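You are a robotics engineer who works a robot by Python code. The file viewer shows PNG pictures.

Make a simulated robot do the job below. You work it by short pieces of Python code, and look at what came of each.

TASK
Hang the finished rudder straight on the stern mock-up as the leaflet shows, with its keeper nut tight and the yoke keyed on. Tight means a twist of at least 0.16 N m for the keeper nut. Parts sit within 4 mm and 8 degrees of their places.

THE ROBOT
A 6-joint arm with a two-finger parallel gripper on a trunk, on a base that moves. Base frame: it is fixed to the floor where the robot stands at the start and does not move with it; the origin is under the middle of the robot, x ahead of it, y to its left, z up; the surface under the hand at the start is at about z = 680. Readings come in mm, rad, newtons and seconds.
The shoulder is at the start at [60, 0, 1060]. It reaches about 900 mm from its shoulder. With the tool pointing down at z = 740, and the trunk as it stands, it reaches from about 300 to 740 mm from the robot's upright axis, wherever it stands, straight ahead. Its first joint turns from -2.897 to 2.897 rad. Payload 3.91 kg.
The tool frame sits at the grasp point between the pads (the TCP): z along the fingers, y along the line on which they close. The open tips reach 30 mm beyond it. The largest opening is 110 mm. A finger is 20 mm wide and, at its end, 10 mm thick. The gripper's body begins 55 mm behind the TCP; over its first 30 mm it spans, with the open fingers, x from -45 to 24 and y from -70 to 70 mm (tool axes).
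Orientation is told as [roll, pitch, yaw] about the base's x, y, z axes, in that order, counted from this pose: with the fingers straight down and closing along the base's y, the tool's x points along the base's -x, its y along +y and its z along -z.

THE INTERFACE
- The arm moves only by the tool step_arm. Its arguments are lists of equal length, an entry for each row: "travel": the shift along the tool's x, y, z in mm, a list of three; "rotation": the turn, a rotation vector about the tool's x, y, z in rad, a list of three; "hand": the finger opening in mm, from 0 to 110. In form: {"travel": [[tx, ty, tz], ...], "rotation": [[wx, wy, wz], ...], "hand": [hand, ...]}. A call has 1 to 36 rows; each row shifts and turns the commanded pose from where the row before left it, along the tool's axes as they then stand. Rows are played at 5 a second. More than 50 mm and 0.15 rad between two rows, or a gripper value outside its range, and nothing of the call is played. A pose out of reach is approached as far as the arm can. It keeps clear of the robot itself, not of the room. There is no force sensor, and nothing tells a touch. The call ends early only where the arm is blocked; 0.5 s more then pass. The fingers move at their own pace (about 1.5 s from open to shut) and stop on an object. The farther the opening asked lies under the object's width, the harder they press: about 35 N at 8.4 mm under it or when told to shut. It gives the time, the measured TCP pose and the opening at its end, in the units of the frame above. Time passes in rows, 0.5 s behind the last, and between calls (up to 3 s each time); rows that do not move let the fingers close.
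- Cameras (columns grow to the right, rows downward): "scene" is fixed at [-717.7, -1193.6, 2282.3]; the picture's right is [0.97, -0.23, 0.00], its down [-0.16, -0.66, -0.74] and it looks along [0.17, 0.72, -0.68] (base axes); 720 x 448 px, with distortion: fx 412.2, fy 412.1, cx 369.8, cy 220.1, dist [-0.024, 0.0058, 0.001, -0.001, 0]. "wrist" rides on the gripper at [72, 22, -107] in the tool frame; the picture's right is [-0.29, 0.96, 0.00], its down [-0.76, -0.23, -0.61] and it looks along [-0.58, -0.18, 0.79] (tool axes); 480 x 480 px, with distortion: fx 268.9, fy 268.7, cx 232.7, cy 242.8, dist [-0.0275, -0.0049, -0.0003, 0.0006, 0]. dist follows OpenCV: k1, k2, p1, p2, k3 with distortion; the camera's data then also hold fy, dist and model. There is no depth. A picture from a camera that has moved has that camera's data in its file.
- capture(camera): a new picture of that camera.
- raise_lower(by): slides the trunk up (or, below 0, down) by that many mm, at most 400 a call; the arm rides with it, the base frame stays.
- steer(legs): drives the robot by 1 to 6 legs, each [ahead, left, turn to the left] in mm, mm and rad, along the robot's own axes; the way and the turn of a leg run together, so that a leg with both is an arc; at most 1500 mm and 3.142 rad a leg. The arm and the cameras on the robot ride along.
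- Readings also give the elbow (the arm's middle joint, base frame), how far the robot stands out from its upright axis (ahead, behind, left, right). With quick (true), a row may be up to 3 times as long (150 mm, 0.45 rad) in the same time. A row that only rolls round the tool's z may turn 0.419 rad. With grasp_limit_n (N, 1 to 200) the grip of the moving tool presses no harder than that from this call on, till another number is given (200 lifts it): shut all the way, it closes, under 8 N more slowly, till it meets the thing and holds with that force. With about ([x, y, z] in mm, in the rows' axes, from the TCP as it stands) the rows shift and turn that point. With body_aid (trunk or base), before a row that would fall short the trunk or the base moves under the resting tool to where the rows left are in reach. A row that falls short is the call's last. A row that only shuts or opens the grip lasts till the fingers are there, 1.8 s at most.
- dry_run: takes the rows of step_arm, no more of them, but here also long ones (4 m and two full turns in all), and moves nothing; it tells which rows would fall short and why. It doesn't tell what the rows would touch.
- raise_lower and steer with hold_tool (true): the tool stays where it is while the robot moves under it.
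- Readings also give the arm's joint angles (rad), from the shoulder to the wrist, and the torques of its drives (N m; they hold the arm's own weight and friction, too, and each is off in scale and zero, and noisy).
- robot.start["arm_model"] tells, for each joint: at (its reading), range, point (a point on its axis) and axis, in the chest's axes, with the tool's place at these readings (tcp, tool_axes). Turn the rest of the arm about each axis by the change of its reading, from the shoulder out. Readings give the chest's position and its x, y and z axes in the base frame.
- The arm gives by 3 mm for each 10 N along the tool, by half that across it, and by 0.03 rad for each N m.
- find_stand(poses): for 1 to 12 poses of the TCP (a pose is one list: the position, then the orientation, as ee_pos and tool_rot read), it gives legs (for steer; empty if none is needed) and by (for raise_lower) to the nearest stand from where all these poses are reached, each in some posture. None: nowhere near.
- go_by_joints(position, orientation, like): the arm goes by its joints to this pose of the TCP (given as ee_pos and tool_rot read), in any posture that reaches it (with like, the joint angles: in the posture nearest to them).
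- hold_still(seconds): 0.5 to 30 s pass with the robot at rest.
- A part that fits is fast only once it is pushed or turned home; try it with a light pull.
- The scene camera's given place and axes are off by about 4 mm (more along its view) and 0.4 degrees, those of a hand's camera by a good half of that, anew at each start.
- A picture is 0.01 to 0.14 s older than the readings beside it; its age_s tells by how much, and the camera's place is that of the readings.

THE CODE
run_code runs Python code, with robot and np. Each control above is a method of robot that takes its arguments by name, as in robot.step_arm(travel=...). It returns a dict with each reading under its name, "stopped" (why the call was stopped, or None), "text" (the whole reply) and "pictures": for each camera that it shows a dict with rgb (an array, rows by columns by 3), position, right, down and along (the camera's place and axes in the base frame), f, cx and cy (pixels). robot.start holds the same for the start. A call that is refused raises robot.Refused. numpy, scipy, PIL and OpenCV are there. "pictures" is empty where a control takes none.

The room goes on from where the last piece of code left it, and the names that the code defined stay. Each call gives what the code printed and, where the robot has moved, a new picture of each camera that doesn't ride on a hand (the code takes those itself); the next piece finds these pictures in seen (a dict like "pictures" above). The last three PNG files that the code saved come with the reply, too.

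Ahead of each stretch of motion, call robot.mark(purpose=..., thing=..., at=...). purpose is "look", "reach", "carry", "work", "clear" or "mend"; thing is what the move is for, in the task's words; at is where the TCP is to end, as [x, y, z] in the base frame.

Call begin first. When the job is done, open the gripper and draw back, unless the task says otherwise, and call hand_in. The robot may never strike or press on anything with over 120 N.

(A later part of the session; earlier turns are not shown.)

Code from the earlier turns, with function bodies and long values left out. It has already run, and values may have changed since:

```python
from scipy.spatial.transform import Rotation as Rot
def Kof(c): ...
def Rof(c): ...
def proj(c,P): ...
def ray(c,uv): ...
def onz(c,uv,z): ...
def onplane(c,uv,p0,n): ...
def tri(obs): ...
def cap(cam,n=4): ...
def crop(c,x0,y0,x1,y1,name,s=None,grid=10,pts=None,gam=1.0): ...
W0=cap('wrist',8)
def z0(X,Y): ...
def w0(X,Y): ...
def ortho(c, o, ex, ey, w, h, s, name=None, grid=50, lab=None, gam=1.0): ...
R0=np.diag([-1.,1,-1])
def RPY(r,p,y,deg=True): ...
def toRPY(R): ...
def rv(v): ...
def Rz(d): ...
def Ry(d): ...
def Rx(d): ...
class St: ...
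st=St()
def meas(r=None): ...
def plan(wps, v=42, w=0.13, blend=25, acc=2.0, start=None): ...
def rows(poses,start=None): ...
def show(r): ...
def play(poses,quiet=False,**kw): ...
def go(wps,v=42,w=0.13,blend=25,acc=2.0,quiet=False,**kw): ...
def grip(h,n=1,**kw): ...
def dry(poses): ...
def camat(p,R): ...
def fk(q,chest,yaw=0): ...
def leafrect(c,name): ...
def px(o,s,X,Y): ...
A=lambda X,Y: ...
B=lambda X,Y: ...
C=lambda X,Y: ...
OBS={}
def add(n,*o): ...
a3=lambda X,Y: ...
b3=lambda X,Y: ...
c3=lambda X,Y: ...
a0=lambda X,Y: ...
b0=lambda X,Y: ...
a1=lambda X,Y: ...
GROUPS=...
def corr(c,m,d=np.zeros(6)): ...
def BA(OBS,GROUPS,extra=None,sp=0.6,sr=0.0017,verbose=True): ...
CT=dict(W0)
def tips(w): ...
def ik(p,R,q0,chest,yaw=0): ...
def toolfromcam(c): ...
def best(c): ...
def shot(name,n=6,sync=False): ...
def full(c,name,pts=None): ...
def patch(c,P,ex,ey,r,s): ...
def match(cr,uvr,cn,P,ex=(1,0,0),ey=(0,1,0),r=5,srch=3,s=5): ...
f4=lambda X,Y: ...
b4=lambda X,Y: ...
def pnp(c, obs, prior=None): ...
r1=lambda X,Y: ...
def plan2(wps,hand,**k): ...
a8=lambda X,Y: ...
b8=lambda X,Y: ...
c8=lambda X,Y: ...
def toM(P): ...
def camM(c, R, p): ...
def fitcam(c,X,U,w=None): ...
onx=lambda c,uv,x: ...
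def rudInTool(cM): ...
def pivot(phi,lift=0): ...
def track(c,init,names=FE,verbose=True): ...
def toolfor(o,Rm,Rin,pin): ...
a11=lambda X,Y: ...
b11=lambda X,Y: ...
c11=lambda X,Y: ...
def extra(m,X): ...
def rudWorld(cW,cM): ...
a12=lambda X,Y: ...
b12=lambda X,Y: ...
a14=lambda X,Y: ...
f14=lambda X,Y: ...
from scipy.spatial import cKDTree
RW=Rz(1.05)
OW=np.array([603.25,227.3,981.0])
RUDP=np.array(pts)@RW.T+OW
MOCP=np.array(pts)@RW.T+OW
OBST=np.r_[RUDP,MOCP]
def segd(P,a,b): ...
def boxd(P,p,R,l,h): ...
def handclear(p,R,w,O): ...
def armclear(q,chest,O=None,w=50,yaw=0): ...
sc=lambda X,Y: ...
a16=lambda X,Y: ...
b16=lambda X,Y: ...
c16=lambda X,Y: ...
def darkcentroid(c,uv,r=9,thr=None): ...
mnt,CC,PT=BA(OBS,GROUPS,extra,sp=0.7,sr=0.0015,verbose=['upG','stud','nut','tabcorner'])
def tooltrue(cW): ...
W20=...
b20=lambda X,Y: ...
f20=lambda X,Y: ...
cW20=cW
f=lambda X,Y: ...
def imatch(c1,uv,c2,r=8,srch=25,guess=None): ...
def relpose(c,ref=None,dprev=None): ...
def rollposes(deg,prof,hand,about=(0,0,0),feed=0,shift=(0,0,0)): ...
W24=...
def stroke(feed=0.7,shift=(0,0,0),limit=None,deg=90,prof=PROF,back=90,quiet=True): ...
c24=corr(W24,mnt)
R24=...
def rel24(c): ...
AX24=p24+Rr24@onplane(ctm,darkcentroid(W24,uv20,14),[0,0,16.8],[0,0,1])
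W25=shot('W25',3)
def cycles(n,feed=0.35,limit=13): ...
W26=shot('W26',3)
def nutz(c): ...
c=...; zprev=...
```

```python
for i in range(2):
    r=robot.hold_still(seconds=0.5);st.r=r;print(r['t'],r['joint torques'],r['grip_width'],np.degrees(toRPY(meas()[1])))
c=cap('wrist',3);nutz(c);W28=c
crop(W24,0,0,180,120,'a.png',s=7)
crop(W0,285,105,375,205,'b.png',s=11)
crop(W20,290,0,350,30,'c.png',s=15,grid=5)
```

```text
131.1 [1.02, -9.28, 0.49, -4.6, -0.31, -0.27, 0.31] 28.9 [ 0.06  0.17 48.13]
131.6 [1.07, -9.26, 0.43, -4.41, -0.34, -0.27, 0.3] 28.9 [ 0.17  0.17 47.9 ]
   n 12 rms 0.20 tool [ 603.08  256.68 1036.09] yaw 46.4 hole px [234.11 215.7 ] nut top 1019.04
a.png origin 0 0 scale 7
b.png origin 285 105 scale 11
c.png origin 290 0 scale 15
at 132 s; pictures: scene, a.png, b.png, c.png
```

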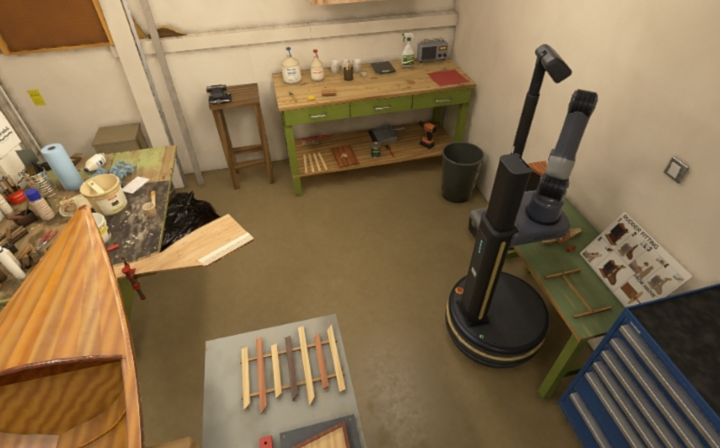

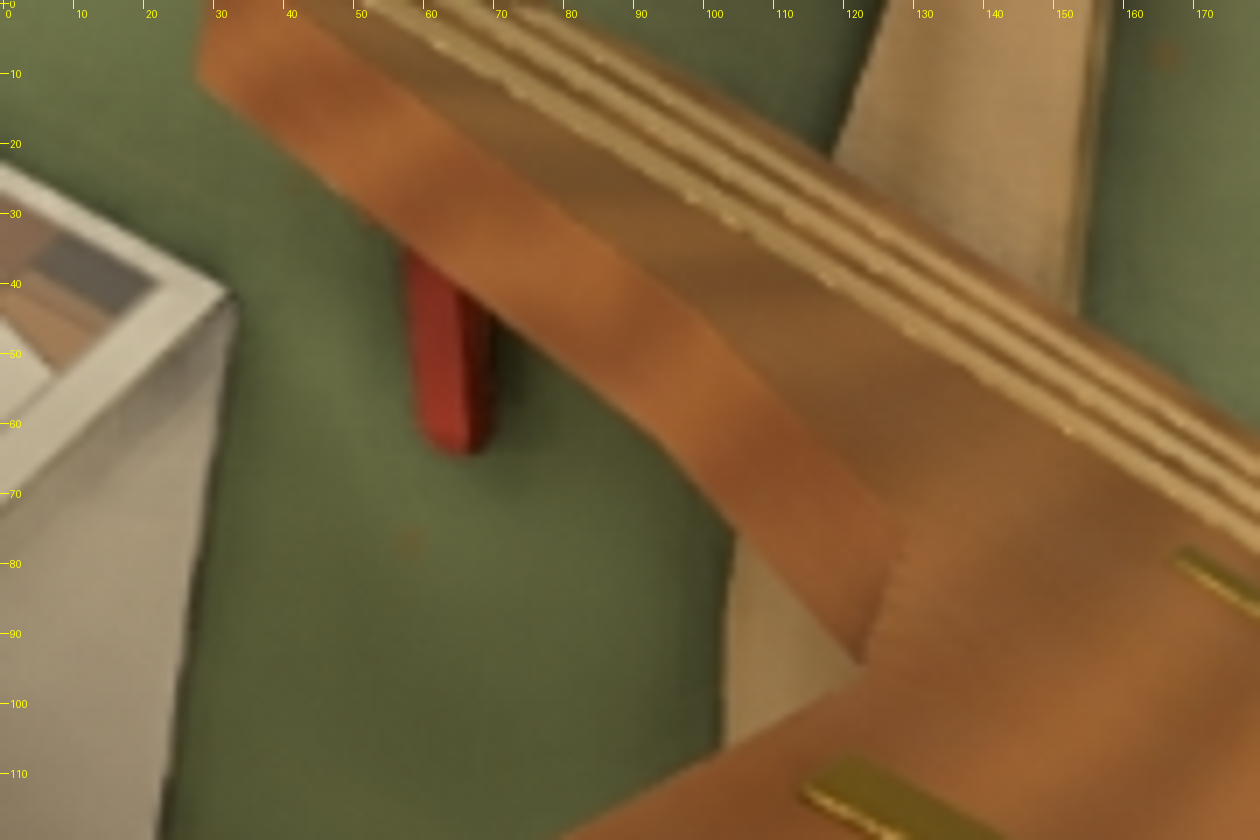

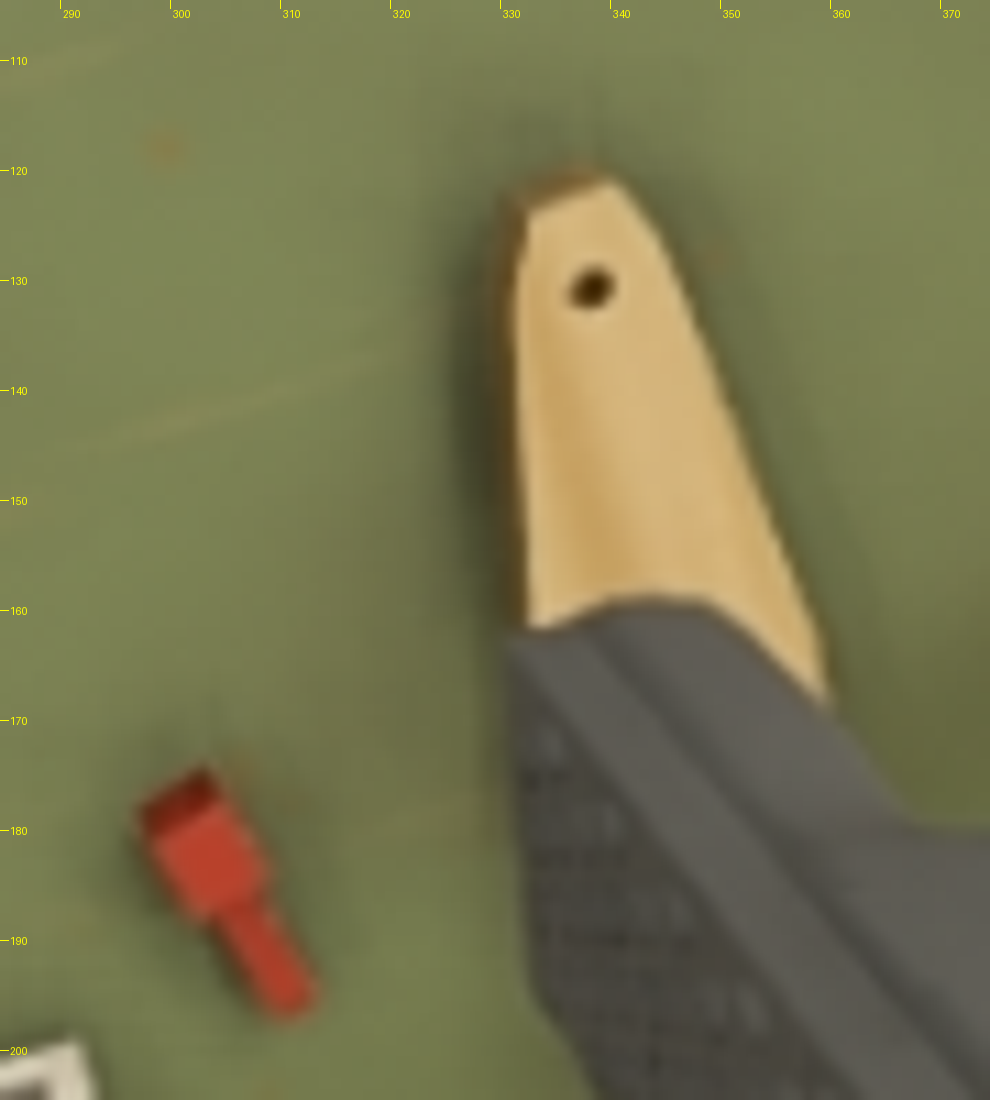

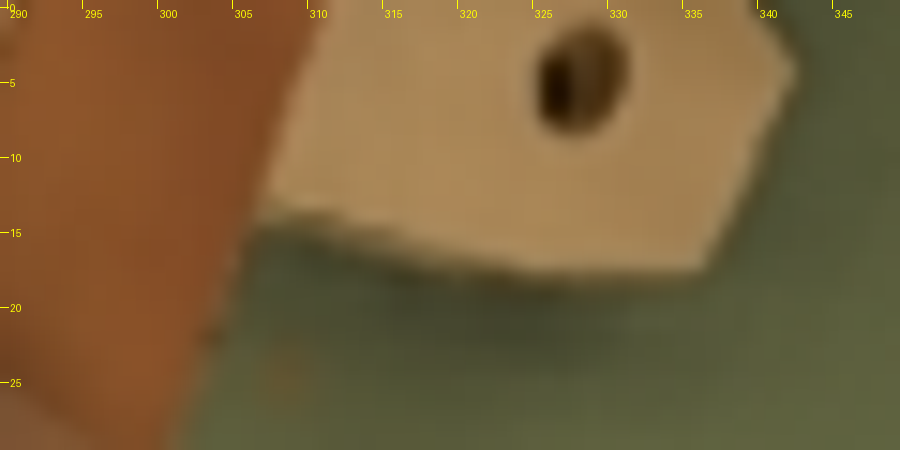

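```python
bb=lambda X,Y:px((285,105),11,X,Y);cc_=lambda X,Y:px((290,0),15,X,Y)
print('near hole',tri([(CC['W0'],bb(592,288)),(cW20,cc_(582,80))]),'far',PT['yokeF'])
print('near end',tri([(CC['W0'],bb(612,178)),(cW20,cc_(707,272))]),tri([(CC['W0'],bb(528,213)),(cW20,cc_(797,66))]))
for z in (696,698):
    print(z,onz(CC['W0'],bb(592,288),z),onz(cW20,cc_(582,80),z),[onz(CC[k],uv,z) for k,uv in OBS['yokeF']])
print('key top',[onz(CC['W0'],bb(*a),698).round(1) for a in [(150,838),(222,800),(273,885),(200,925)]],'shank',[onz(CC['W0'],bb(*a),692).round(1) for a in [(215,930),(262,900),(275,1025),(322,995)]],'foot',[onz(CC['W0'],bb(*a),680).round(1) for a in [(135,805),(205,763)]])
YC=np.array([657.2,106.4,696.]);YA=7.0
def yokepts(C,R):
    out=[]
    for s in np.arange(-130,131,4):
        hw=np.interp(abs(s),[0,25,70,115,130],[29,29,23,14,9])
        for y in np.linspace(-hw,hw,7):
            for z in (0,-16): out.append([s,y,z])
    return np.array(out)@R.T+C
Ryk=Rz(YA)@Ry(30)@R0
tip=YC+Rz(YA)@[-3,0,0];tip[2]=687.5;pyk=tip-30*Ryk[:,2]
chs=np.array(st.r['chest position']);byaw=0.006
def check(P,O=None,held=None,every=1,q=None,chest=None):
    q=np.array(st.r['joint angles']) if q is None else q;chest=chs if chest is None else chest
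    for i,(p,R,h) in enumerate(P):
        q,e=ik(p,R,q,chest,byaw)
        if i%every and i!=len(P)-1: continue
        d=armclear(q,chest,O,w=h,yaw=byaw);ks=sorted(d,key=d.get)[:3];s=' '.join('%s %d'%(k,d[k]) for k in ks)
        if held is not None:
            H=held@R.T+p;s+=' | held %.1f zmin %.1f xmax %d'%(cKDTree(OBST if O is None else O).query(H)[0].min(),H[:,2].min(),H[:,0].max())
        print(p.round(0),'IKFAIL' if e>1 else '',q,s)
    return q
ppre=pyk+[25,3,75]
Papp=plan2([(st.p+[0,0,34],st.R,None,16),(np.array([715,235,1068.]),Rz(30)@Ry(10)@R0),(np.array([715,125,930.]),Rz(10)@Ry(26)@R0),(ppre,Ryk)],76,blend=25)
Papp=[(p,R,42 if i<3 else 76) for i,(p,R,h) in enumerate(Papp)]
q=check(Papp);check([(pyk,Ryk,76)],q=q)
```

```text
near hole (array([547.  ,  91.45, 698.52]), [array([-0.1,  0.1]), array([0. , 0.3])]) far [767.61 120.6  700.89]
near end (array([527.93,  96.58, 698.32]), [array([-0.,  0.]), array([0. , 0.1])]) (array([530.28,  80.97, 697.71]), [array([-0.2,  0.2]), array([0. , 0.5])])
696 [547.7   92.41 696.  ] [546.71  90.7  696.  ] [array([770.93, 123.08, 696.  ]), array([770.12, 121.97, 696.  ])]
698 [546.97  91.84 698.  ] [547.1  91.1 698. ] [array([769.53, 122.09, 698.  ]), array([769.13, 121.4 , 698.  ])]
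key top [array([634.3,  -5.2, 698. ]), array([630.2,  10.5, 698. ]), array([652.7,  18.3, 698. ]), array([657.5,   2.1, 698. ])] shank [array([663. ,   5.9, 692. ]), array([658.8,  16.6, 692. ]), array([690. ,  15.5, 692. ]), array([685.6,  26.3, 692. ])] foot [array([635.,  -5., 680.]), array([629.8,  10.9, 680. ])]
[ 605.  254. 1040.]  [-0.85  0.33  0.    2.03 -0.    0.78  0.03] body 5 fing 13 hand 27
[ 606.  254. 1055.]  [-0.84  0.29  0.    2.01 -0.    0.84  0.03] body 8 fing 16 hand 39
[ 631.  250. 1067.]  [-0.77  0.31  0.    1.93  0.    0.94  0.02] fing 28 body 28 hand 50
[ 670.  243. 1068.]  [-0.67  0.4   0.    1.81  0.01  1.03  0.03] fing 44 body 54 cam 58
[ 707.  235. 1066.]  [-0.59  0.49  0.    1.69  0.01  1.13  0.05] cam 66 fing 68 wall 79
[ 715.  211. 1038.]  [-0.52  0.56  0.    1.7   0.03  1.12  0.06] cam 51 wall 57 fing 65
[ 715.  186. 1007.]  [-0.45  0.64  0.    1.72  0.04  1.09  0.06] cam 37 wall 43 fing 64
[715. 161. 975.]  [-0.38  0.72  0.    1.72  0.05  1.06  0.06] wall 30 cam 37 fing 70
[715. 136. 944.]  [-0.31  0.81  0.    1.71  0.05  1.04  0.07] wall 18 cam 49 fing 71
[712. 123. 907.]  [-0.27  0.91  0.    1.7   0.06  0.99  0.07] wall 13 cam 53 fing 69
[706. 119. 868.]  [-0.26  1.02  0.    1.68  0.07  0.92  0.06] wall 15 cam 51 fing 63
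[700. 115. 828.]  [-0.25  1.13  0.    1.65  0.08  0.86  0.05] wall 17 cam 50 fing 57
[696. 112. 798.]  [-0.24  1.21  0.    1.62  0.08  0.83  0.05] wall 19 cam 47 fing 53
[694. 111. 788.]  [-0.24  1.24  0.    1.61  0.08  0.82  0.05] wall 20 cam 45 fing 52
[669. 108. 713.]  [-0.25  1.44  0.    1.55  0.1   0.68  0.03] cam 15 fing 32 wall 45
at 132 s; pictures: none, as the robot has not moved
```

```python
YC=np.array([658.2,106.6,698.]);YA=7.76
Ryk=Rz(YA-.3)@Ry(30)@R0
tip=YC+Rz(YA)@[-2,0,0];tip[2]=687.5;pyk=tip-30*Ryk[:,2]
ppre=pyk+[12,1,70]
Papp=plan2([(st.p+[0,0,34],st.R,None,16),(np.array([712,235,1068.]),Rz(30)@Ry(10)@R0),(np.array([700,125,930.]),Rz(10)@Ry(24)@R0),(ppre,Ryk)],80,blend=25)
Papp=[(st.p,st.R,42)]+[(p,R,42 if i<3 else 80) for i,(p,R,h) in enumerate(Papp)]
check(Papp,every=2)
robot.mark(purpose='clear',thing='keeper nut',at=Papp[3][0].tolist())
robot.mark(purpose='reach',thing='yoke',at=pyk.tolist())
play(Papp,grasp_limit_n=200)
W29=shot('W29');full(W29,'a.png')
```

```text
[ 604.  254. 1033.]  [-0.85  0.34  0.    2.04 -0.    0.76  0.03] body 5 fing 6 hand 23
[ 606.  254. 1055.]  [-0.84  0.29  0.    2.01 -0.    0.84  0.03] body 8 fing 16 hand 39
[ 670.  242. 1068.]  [-0.67  0.4   0.    1.81  0.01  1.04  0.03] fing 44 body 54 cam 58
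[ 709.  210. 1036.]  [-0.52  0.55  0.    1.72  0.03  1.1   0.07] cam 45 fing 58 wall 63
[704. 159. 973.]  [-0.39  0.7   0.    1.77  0.05  1.01  0.07] cam 23 wall 45 fing 59
[697. 122. 903.]  [-0.28  0.9   0.    1.77  0.06  0.92  0.07] wall 33 cam 36 fing 54
[688. 114. 823.]  [-0.26  1.13  0.    1.69  0.08  0.81  0.05] wall 31 cam 39 fing 45
[683. 109. 783.]  [-0.24  1.25  0.    1.64  0.08  0.78  0.04] wall 31 cam 35 fing 40
t 135.4 stopped None pos [680.  109.3 784. ] err [-3.09  0.02  0.52] rot err(deg) [-0.03  0.19  0.22] grip 79.9
  q [-0.264, 1.243, 0.0, 1.646, 0.087, 0.777, 0.042] tq [-0.25, -18.21, 0.5, 0.07, -0.14, 0.57, 0.07] chest [345.7, 23.8, 1149.9]
W29 cam-tool [682.02 109.98 784.49] -cmd [-1.07  0.71  1.01] [0.03 0.08 0.37] | read-cmd [-3.09  0.02  0.52] [-0.03  0.19  0.22]
a.png origin 0 0 scale 3
at 135 s; pictures: scene, a.png
```

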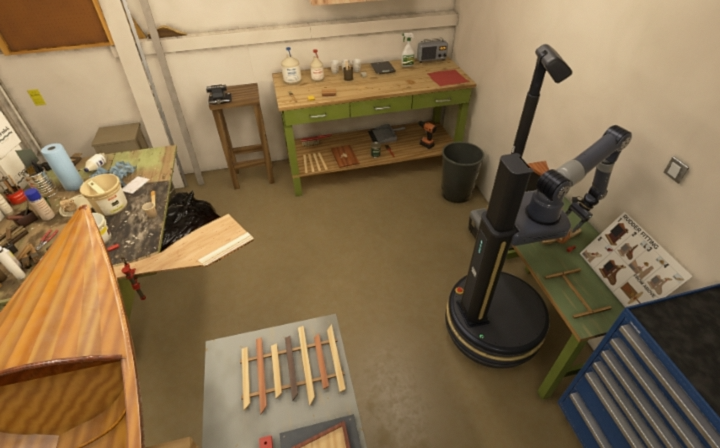

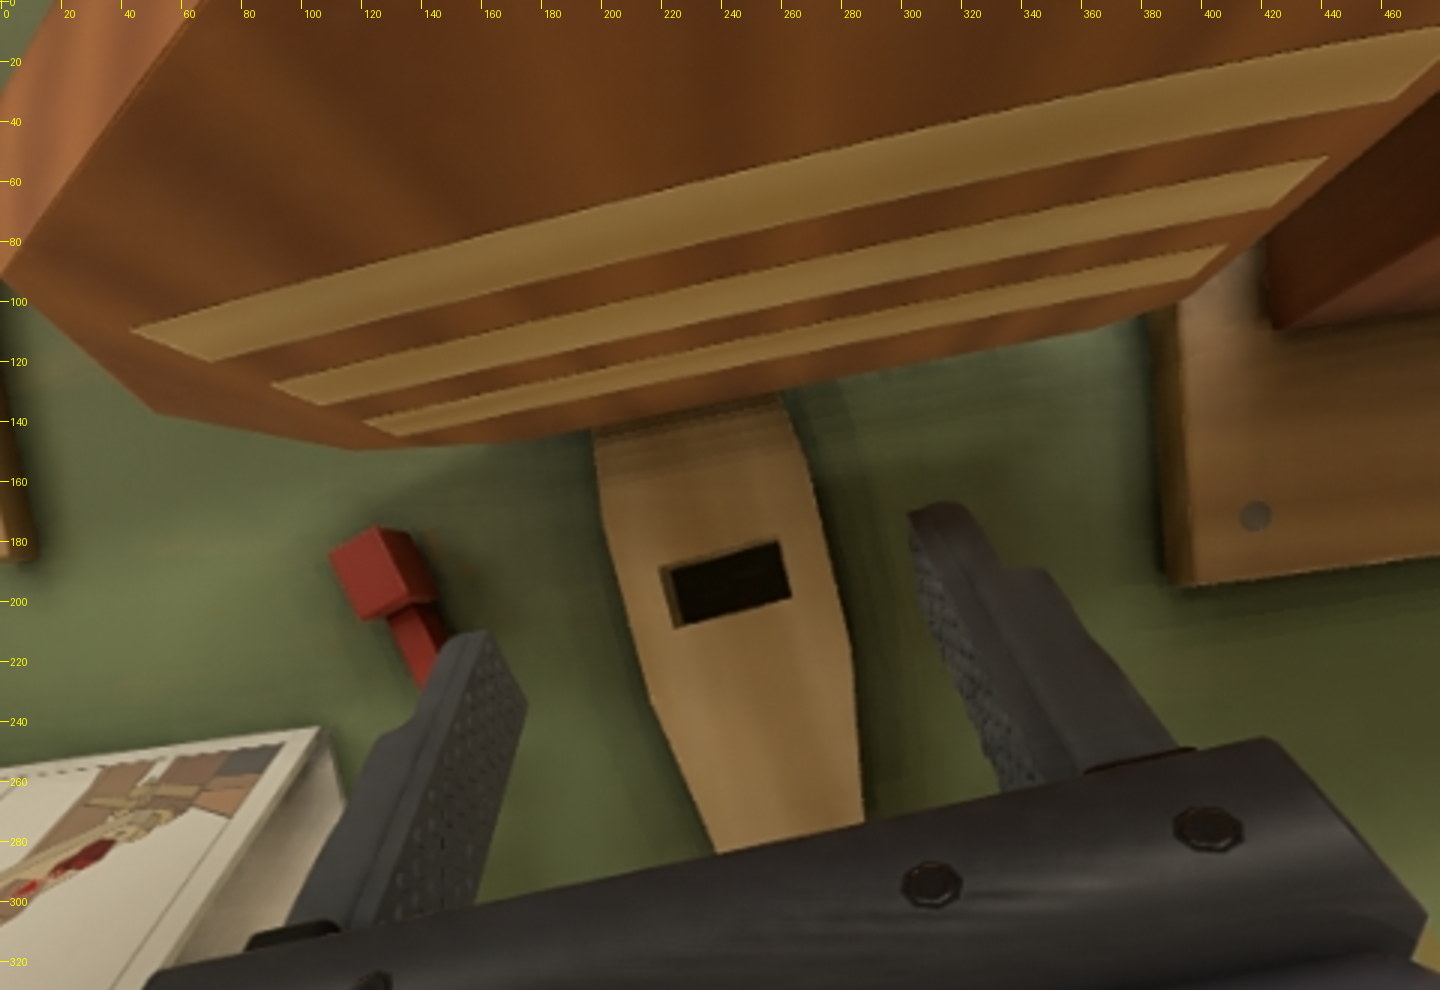

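```python
crop(W29,185,125,305,255,'a.png',s=9,grid=5,gam=.7)
crop(W29,95,165,165,250,'b.png',s=14,grid=5,gam=.6)
ortho(corr(W29,mnt),[730,170,698],[0,-1,0],[-1,0,0],210,130,6,'c.png',grid=10,gam=.7)
```

```text
a.png origin 185 125 scale 9
b.png origin 95 165 scale 14
at 135 s; pictures: a.png, b.png, c.png
```

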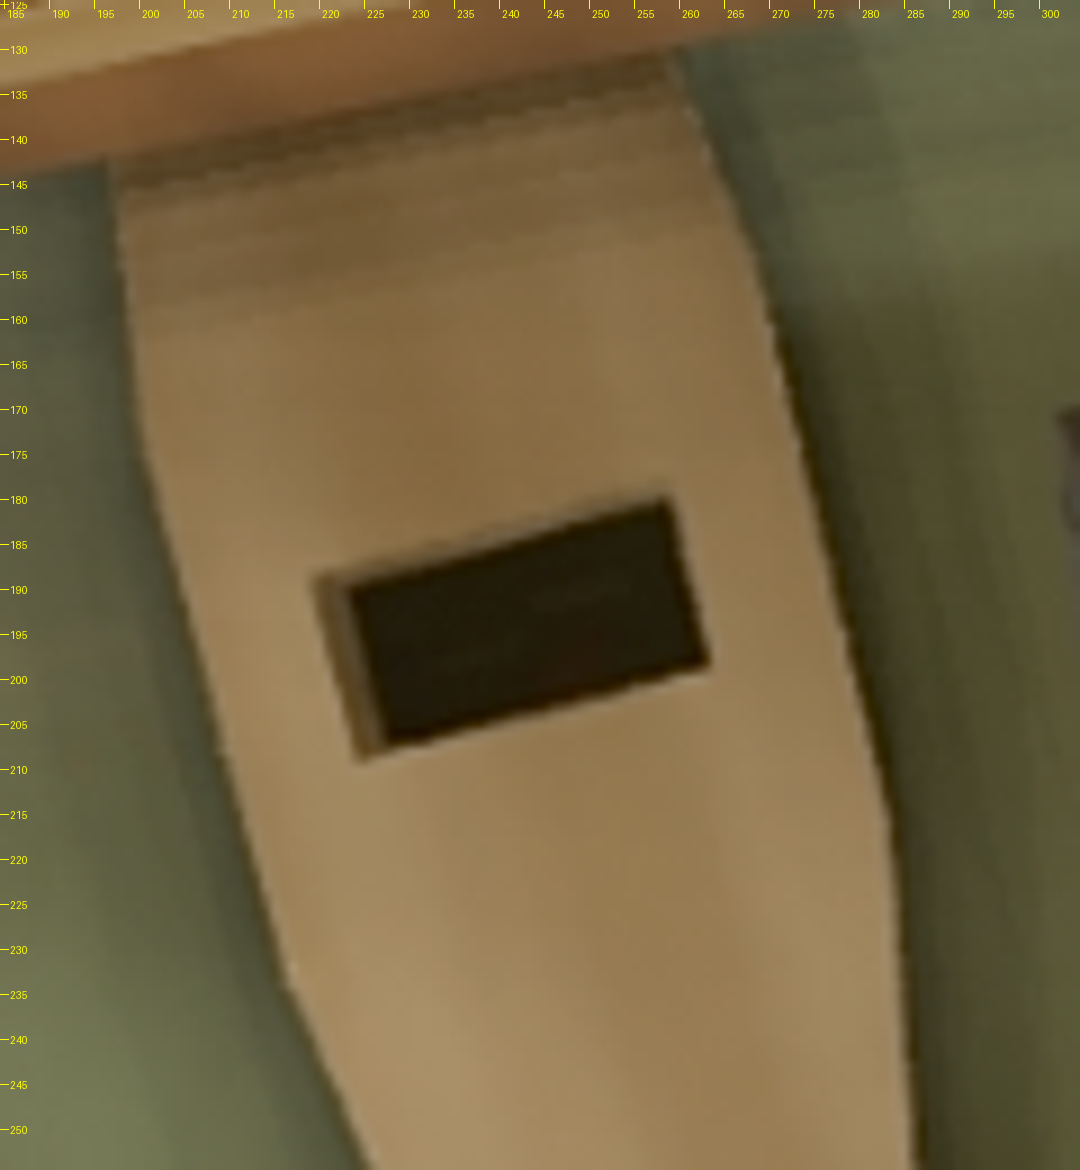

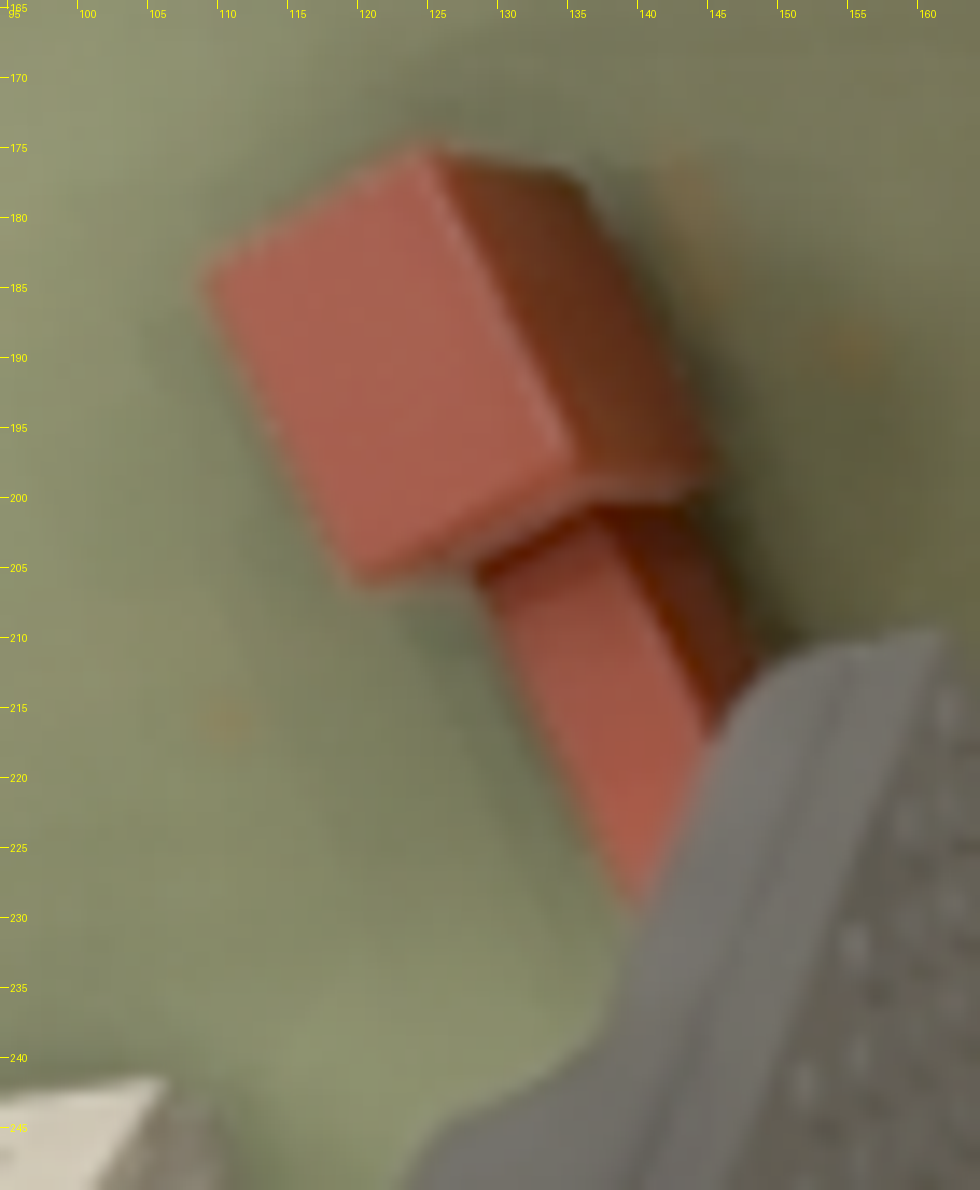

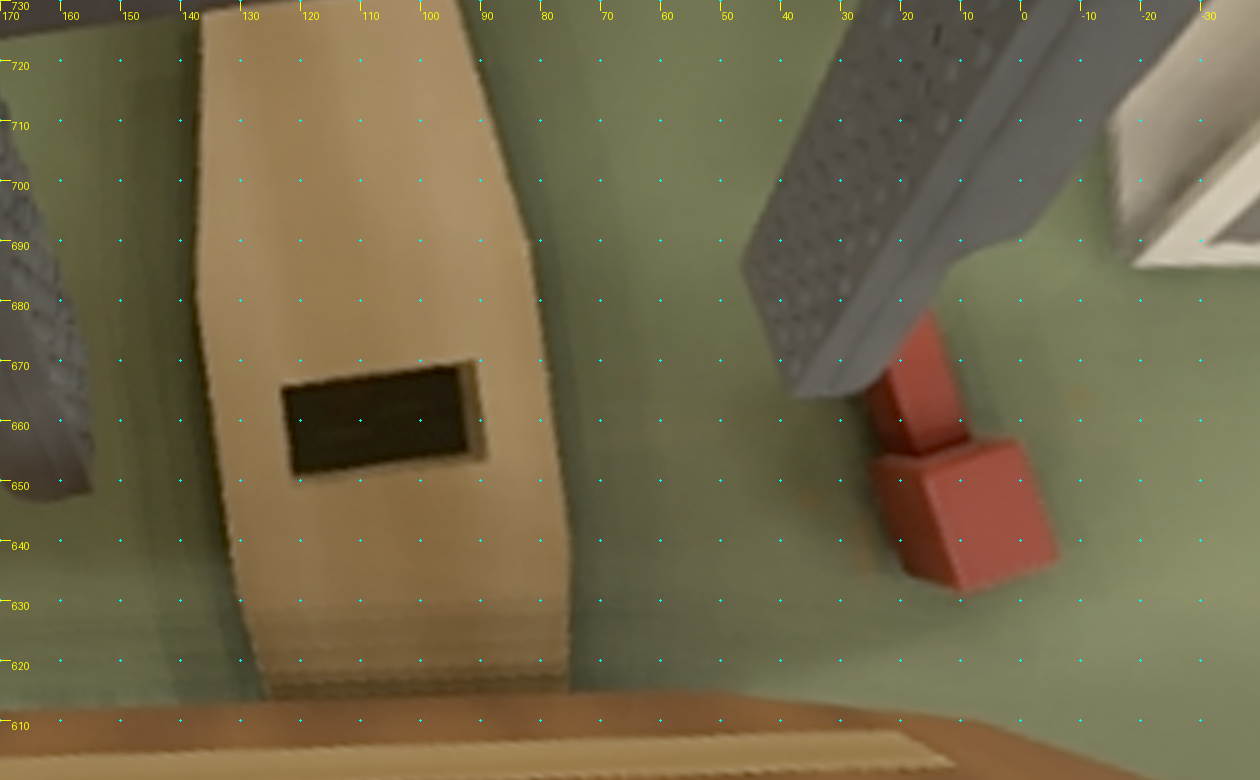

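```python
a29=lambda X,Y:('W29',px((185,125),9,X,Y));b29=lambda X,Y:('W29',px((95,165),14,X,Y));f29=lambda X,Y:('W29',px((0,0),3,X,Y));k0=lambda X,Y:('W0',bb(X,Y))
add('slA',a29(355,769),c16(797,18));add('slB',a29(310,573),c16(890,68));add('slC',a29(669,487),c16(775,312));add('slD',a29(712,667),c16(682,261))
add('screwF',('W29',darkcentroid(W29,f29(1255,516)[1],8)));add('plateF',f29(1196,585))
add('kRA',b29(196,277),k0(150,838));add('kRB',b29(424,143),k0(222,800));add('kFB',b29(575,457),k0(273,885));add('kFA',b29(352,590),k0(200,925));add('kRBb',b29(578,176),k0(205,763))
GROUPS+=[['slA','slB','slC','slD','yokeF'],['kRA','kRB','kFA','kFB']]
def extra(m,X):
    return np.r_[(X['plateNb'][2]-680)/1.5,(X['upG'][:2]-X['lowG'][:2])/0.15,(X['tabcorner'][2]-X['plateNb'][2])/1.5,(X['kRBb'][2]-X['tabcorner'][2])/.5,(X['kRBb'][:2]-X['kRB'][:2])/.4]
mnt,CC,PT=BA(OBS,GROUPS,extra,sp=0.7,sr=0.0015,verbose=['slA','slB','slC','slD','kRA','kRB','kFA','kFB','kRBb','upG','tabcorner'])
ctm=corr(CT,mnt)
c=CC['W29'];zy=PT['slA'][2];SC=np.mean([PT[k] for k in ['slA','slB','slC','slD']],0);print('slot centre',SC,np.linalg.norm(PT['slA']-PT['slD']),np.linalg.norm(PT['slA']-PT['slB']))
E=[onz(c,a29(*a)[1],zy) for a in [(142,440),(286,985),(752,255),(888,795)]];print(np.array(E),[np.degrees(np.arctan2(*(b-a)[[1,0]])) for a,b in (E[:2],E[2:])])
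print('blade back',[onplane(c,f29(*a)[1],[0,0,981.3+z],[0,0,1]).round(1) for a,z in [((131,329),-167.7),((208,362),-184),((395,437),-244),((1193,279),-244.3),((1392,99),-184.3)]])
print('leaflet corner',onz(c,f29(319,726)[1],682))
pt,Rt=tooltrue(c);print(pt-st.p,np.degrees(Rot.from_matrix(Rt@st.R.T).as_rotvec()))
```

```text
mount [-0.46 -1.25 -1.83] [-0.24  0.09  0.18] sd [0.51 0.52 0.64] [0.07 0.07 0.06] cost 52.80151621242115 181
W0 [ 0.07 -0.22  0.47] [-0.   -0.04 -0.03]
W1 [ 0.41 -0.03  0.23] [ 0.   -0.07 -0.04]
W2 [ 0.35 -0.28  0.76] [-0.03 -0.08 -0.02]
W3 [0.1  0.39 0.15] [0.03 0.   0.05]
W4 [-0.09  0.05 -0.15] [-0.04 -0.02 -0.04]
W11 [-0.38  0.1  -0.79] [ 0.03 -0.    0.01]
W16 [-0.03 -0.25 -0.17] [-0.02  0.08  0.02]
W17 [ 0.12 -0.02 -0.25] [-0.01 -0.    0.04]
W29 [-0.59  0.26 -0.3 ] [ 0.01  0.04 -0.02]
upG [603.5  227.22 981.07] sd [0.5  0.5  0.87] res [0.4 0.2]
tabcorner [877.47 453.89 679.95] sd [0.86 1.04 1.08] res [0.1 0.1 0.2 0.1]
slA [669.5   91.77 702.23] sd [0.55 0.73 2.57] res [0.2 0.4]
slB [652.31  89.8  702.18] sd [0.59 0.74 2.57] res [0.1 0.2]
slC [648.99 121.76 702.21] sd [0.6  0.55 2.57] res [0.2 0.4]
slD [664.75 123.75 702.17] sd [0.54 0.54 2.56] res [0.1 0.3]
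kRA [635.85  -5.52 699.07] sd [0.61 0.62 1.05] res [0.2 0.8]
kRB [630.28  10.7  699.06] sd [0.56 0.57 1.04] res [0.1 0.3]
kFB [650.06  17.41 699.29] sd [0.59 0.6  1.06] res [0.2 0.7]
kFA [656.03   1.39 699.24] sd [0.6  0.62 1.05] res [0.1 0.3]
kRBb [630.38  10.63 679.9 ] sd [0.58 0.59 1.08] res [0.1 0.2]
slot centre [658.89 106.77 702.2 ] 32.327863396711464 17.30839063210932
[[638.87  76.47 702.23]
 [688.02  82.97 702.23]
 [631.08 130.68 702.23]
 [677.32 137.46 702.23]] [np.float64(7.537041184767141), np.float64(8.335179790136811)]
blade back [array([619.8,  43.3, 813.6]), array([619.3,  41.7, 797.3]), array([618.4,  40.1, 737.3]), array([613.6, 208.4, 737. ]), array([614., 207., 797.])]
leaflet corner [685.67 -29.4  682.  ]
[-1.75  0.97  0.7 ] [0.03 0.12 0.35]
at 135 s; pictures: none, as the robot has not moved
```

```python
err=pt-st.p;Rerr=Rt@st.R.T
YC=np.array([658.6,106.4,698.5]);YA=7.8
Rd=Rz(YA)@Ry(30)@R0;tip=YC+Rz(YA)@[-1.5,0,0];tip[2]=687.6;pyk=tip-30*Rd[:,2]
Rc=Rerr.T@Rd;pc=pyk-np.array([-1.9,1.0,1.5])
play(plan2([(pc+[2,0,25],Rc),(pc,Rc,None,12)],70,v=22,blend=8))
W30=shot('W30',3);full(W30,'a.png')
```

```text
t 137.7 stopped None pos [671.2 107.7 713.4] err [-2.68  0.47  1.32] rot err(deg) [0.01 0.31 0.23] grip 70.2
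  q [-0.265, 1.436, 0.0, 1.543, 0.098, 0.688, 0.031] tq [-0.09, -18.52, 0.52, 0.71, -0.08, 0.55, 0.02] chest [345.7, 23.8, 1149.9]
W30 cam-tool [673.09 107.66 715.01] -cmd [-0.79  0.42  2.93] [-0.04  0.31  0.38] | read-cmd [-2.68  0.47  1.32] [0.01 0.31 0.23]
a.png origin 0 0 scale 3
at 138 s; pictures: scene, a.png
```

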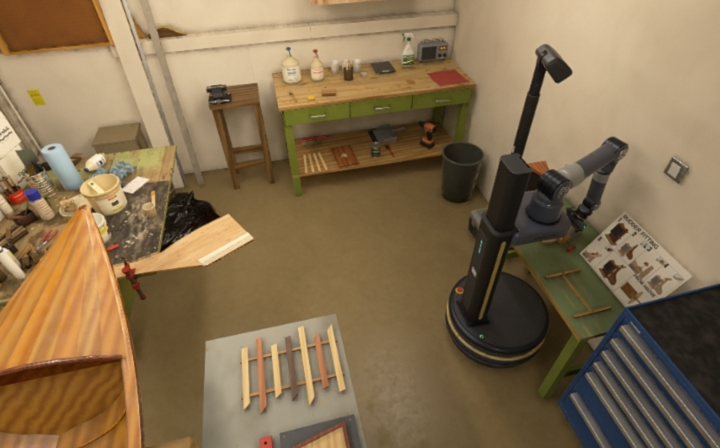

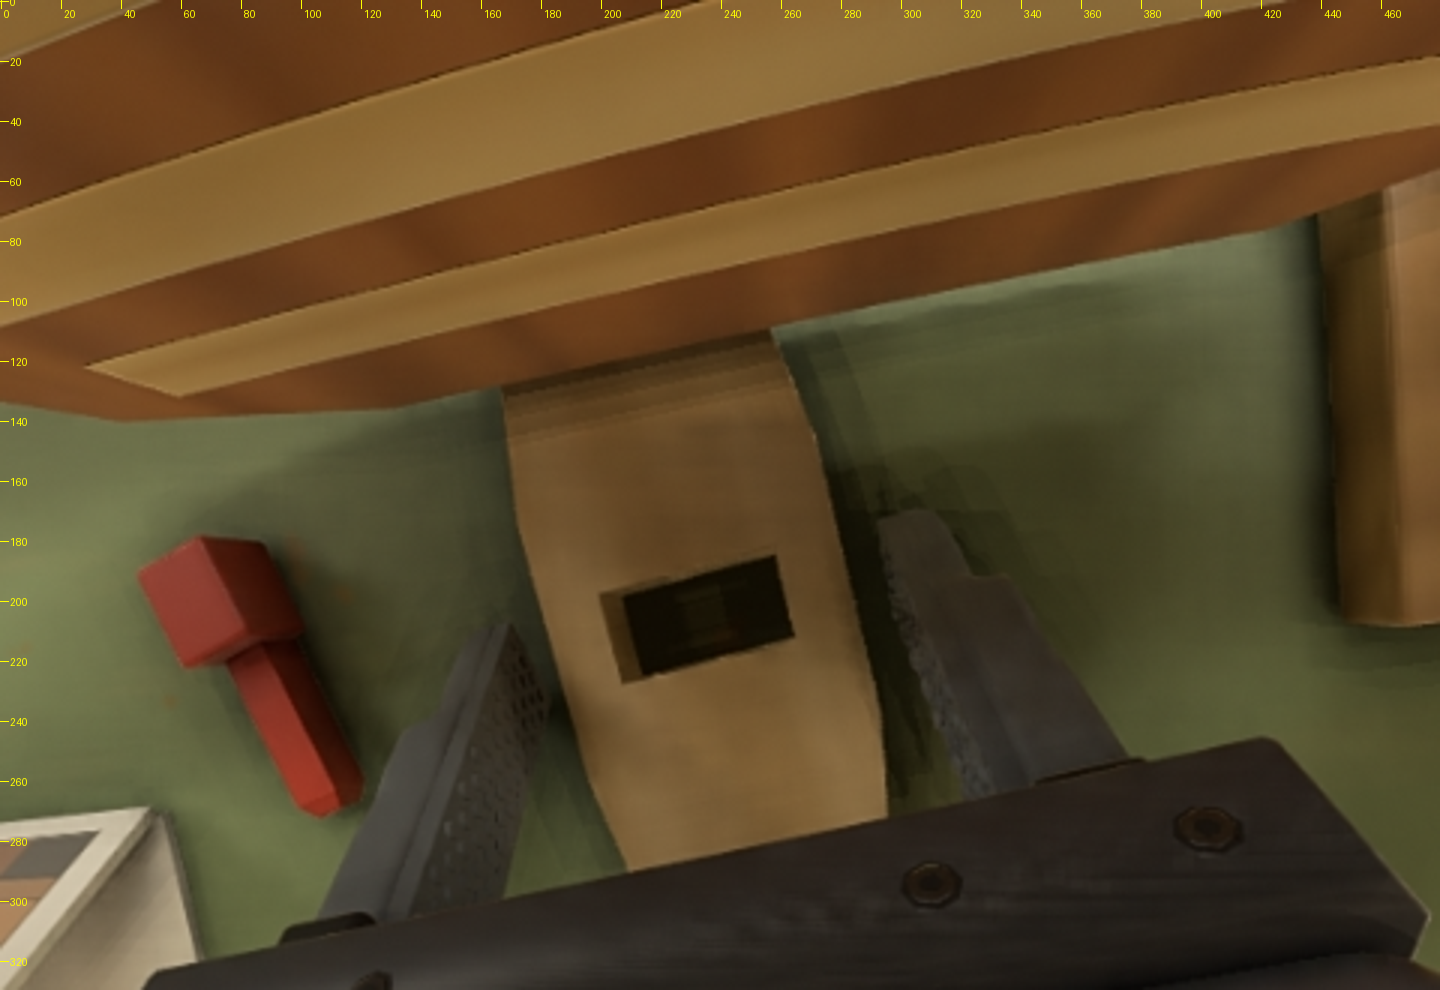

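```python
p0=st.p+[0,-0.6,-0.8]
play([(p0,st.R,70),(p0,st.R,0)],grasp_limit_n=200)
W31=shot('W31',4)
RUDP=((RUDP-OW)@RW)@Rz(1.8).T+OW+[1.5,0,-0.5];OBST=np.r_[RUDP,MOCP]
crop(W31,160,130,320,280,'a.png',s=8,gam=.7);crop(W31,35,165,135,280,'b.png',s=10,gam=.6,grid=5)
def yokepts(C,R):
    out=[]
    for s in np.arange(-130,131,2):
        hw=np.interp(abs(s),[0,25,70,115,130],[27.5,27.5,22,13,8])
        for y in np.linspace(-hw,hw,7):
            for z in (0,-18.5): out.append([s,y,z])
    return np.array(out)@R.T+C
eY=np.array([-1.9,.8,2.0])
HY=(yokepts(YC,Rz(YA))-(st.p+eY))@st.R
pg1,Rg1=st.p.copy(),st.R.copy();u=Rz(YA)[:,0];C0=YC-[0,0,9]-eY
def ypose(ds,dz,beta,yaw=0,dy=0):
    Q=Rz(YA+yaw)@Ry(-beta)@Rz(-YA);return C0+u*ds+[0,dy,dz]+Q@(pg1-C0),Q@Rg1,0
wp=[ypose(2,5,0),ypose(25,5.5,0),ypose(45,17,6),ypose(65,37,15),ypose(80,58,24),ypose(90,90,27),ypose(92,200,25,dy=5)]
P1=plan(wp,v=18,w=.1,blend=6)
check([(p+eY,R,55) for p,R,h in P1],held=HY);
```

```text
t 138.8 stopped None pos [671.9 107.8 712. ] err [-1.98  1.17  0.72] rot err(deg) [-0.01  0.43  0.34] grip 55.1
  q [-0.264, 1.44, 0.0, 1.541, 0.098, 0.688, 0.03] tq [0.27, -17.28, 0.51, 0.97, -0.02, 0.66, 0.03] chest [345.7, 23.8, 1149.9]
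W31 cam-tool [671.79 107.41 713.72] -cmd [-2.08  0.77  2.44] [-0.11  0.34  0.34] | read-cmd [-1.98  1.17  0.72] [-0.01  0.43  0.34]
a.png origin 160 130 scale 8
b.png origin 35 165 scale 10
[674. 108. 717.]  [-0.25  1.43  0.    1.54  0.09  0.69  0.03] cam 17 fing 33 wall 40 | held 7.4 zmin 683.6 xmax 790
[687. 110. 719.]  [-0.24  1.43  0.    1.51  0.09  0.73  0.04] wall 27 cam 29 fing 45 | held 5.7 zmin 685.3 xmax 803
[703. 112. 724.]  [-0.24  1.41  0.    1.49  0.08  0.72  0.04] wall 18 cam 40 fing 61 | held 4.1 zmin 684.7 xmax 821
[717. 114. 735.]  [-0.24  1.35  0.    1.54  0.07  0.64  0.05] wall 21 cam 41 fing 75 | held 2.5 zmin 683.4 xmax 836
[727. 115. 748.]  [-0.24  1.29  0.    1.61  0.07  0.53  0.06] wall 30 cam 37 fing 88 | held 1.9 zmin 683.5 xmax 847
[734. 116. 762.]  [-0.25  1.24  0.    1.68  0.06  0.42  0.07] cam 32 wall 42 hand 96 | held 3.0 zmin 684.4 xmax 855
[741. 117. 776.]  [-0.25  1.18  0.    1.74  0.05  0.32  0.08] cam 28 wall 54 hand 93 | held 4.5 zmin 687.5 xmax 860
[745. 117. 793.]  [-0.25  1.13  0.    1.77  0.04  0.31  0.09] cam 32 wall 55 wr 94 | held 6.3 zmin 701.1 xmax 864
[749. 118. 811.]  [-0.25  1.08  0.    1.79  0.03  0.32  0.1 ] cam 37 wall 56 wr 93 | held 11.5 zmin 716.1 xmax 867
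[750. 119. 828.]  [-0.25  1.03  0.    1.81  0.03  0.36  0.1 ] cam 39 wall 54 wr 94 | held 11.8 zmin 734.4 xmax 868
[750. 120. 846.]  [-0.25  0.98  0.    1.82  0.02  0.41  0.11] cam 42 wall 53 wr 96 | held 12.4 zmin 752.7 xmax 869
[751. 121. 864.]  [-0.26  0.93  0.    1.82  0.02  0.45  0.11] cam 42 wall 51 wr 97 | held 12.1 zmin 771.0 xmax 869
[751. 122. 881.]  [-0.26  0.88  0.    1.83  0.02  0.5   0.11] cam 43 wall 49 wr 100 | held 12.2 zmin 789.3 xmax 870
[751. 123. 899.]  [-0.26  0.84  0.    1.83  0.02  0.55  0.11] cam 44 wall 48 wr 101 | held 12.4 zmin 807.6 xmax 870
[752. 123. 912.]  [-0.26  0.8   0.    1.83  0.02  0.59  0.12] cam 44 wall 47 wr 103 | held 12.0 zmin 821.4 xmax 871
[752. 123. 917.]  [-0.26  0.79  0.    1.83  0.02  0.61  0.12] cam 44 wall 46 wr 103 | held 12.3 zmin 825.9 xmax 871
at 139 s; pictures: scene, a.png, b.png
```

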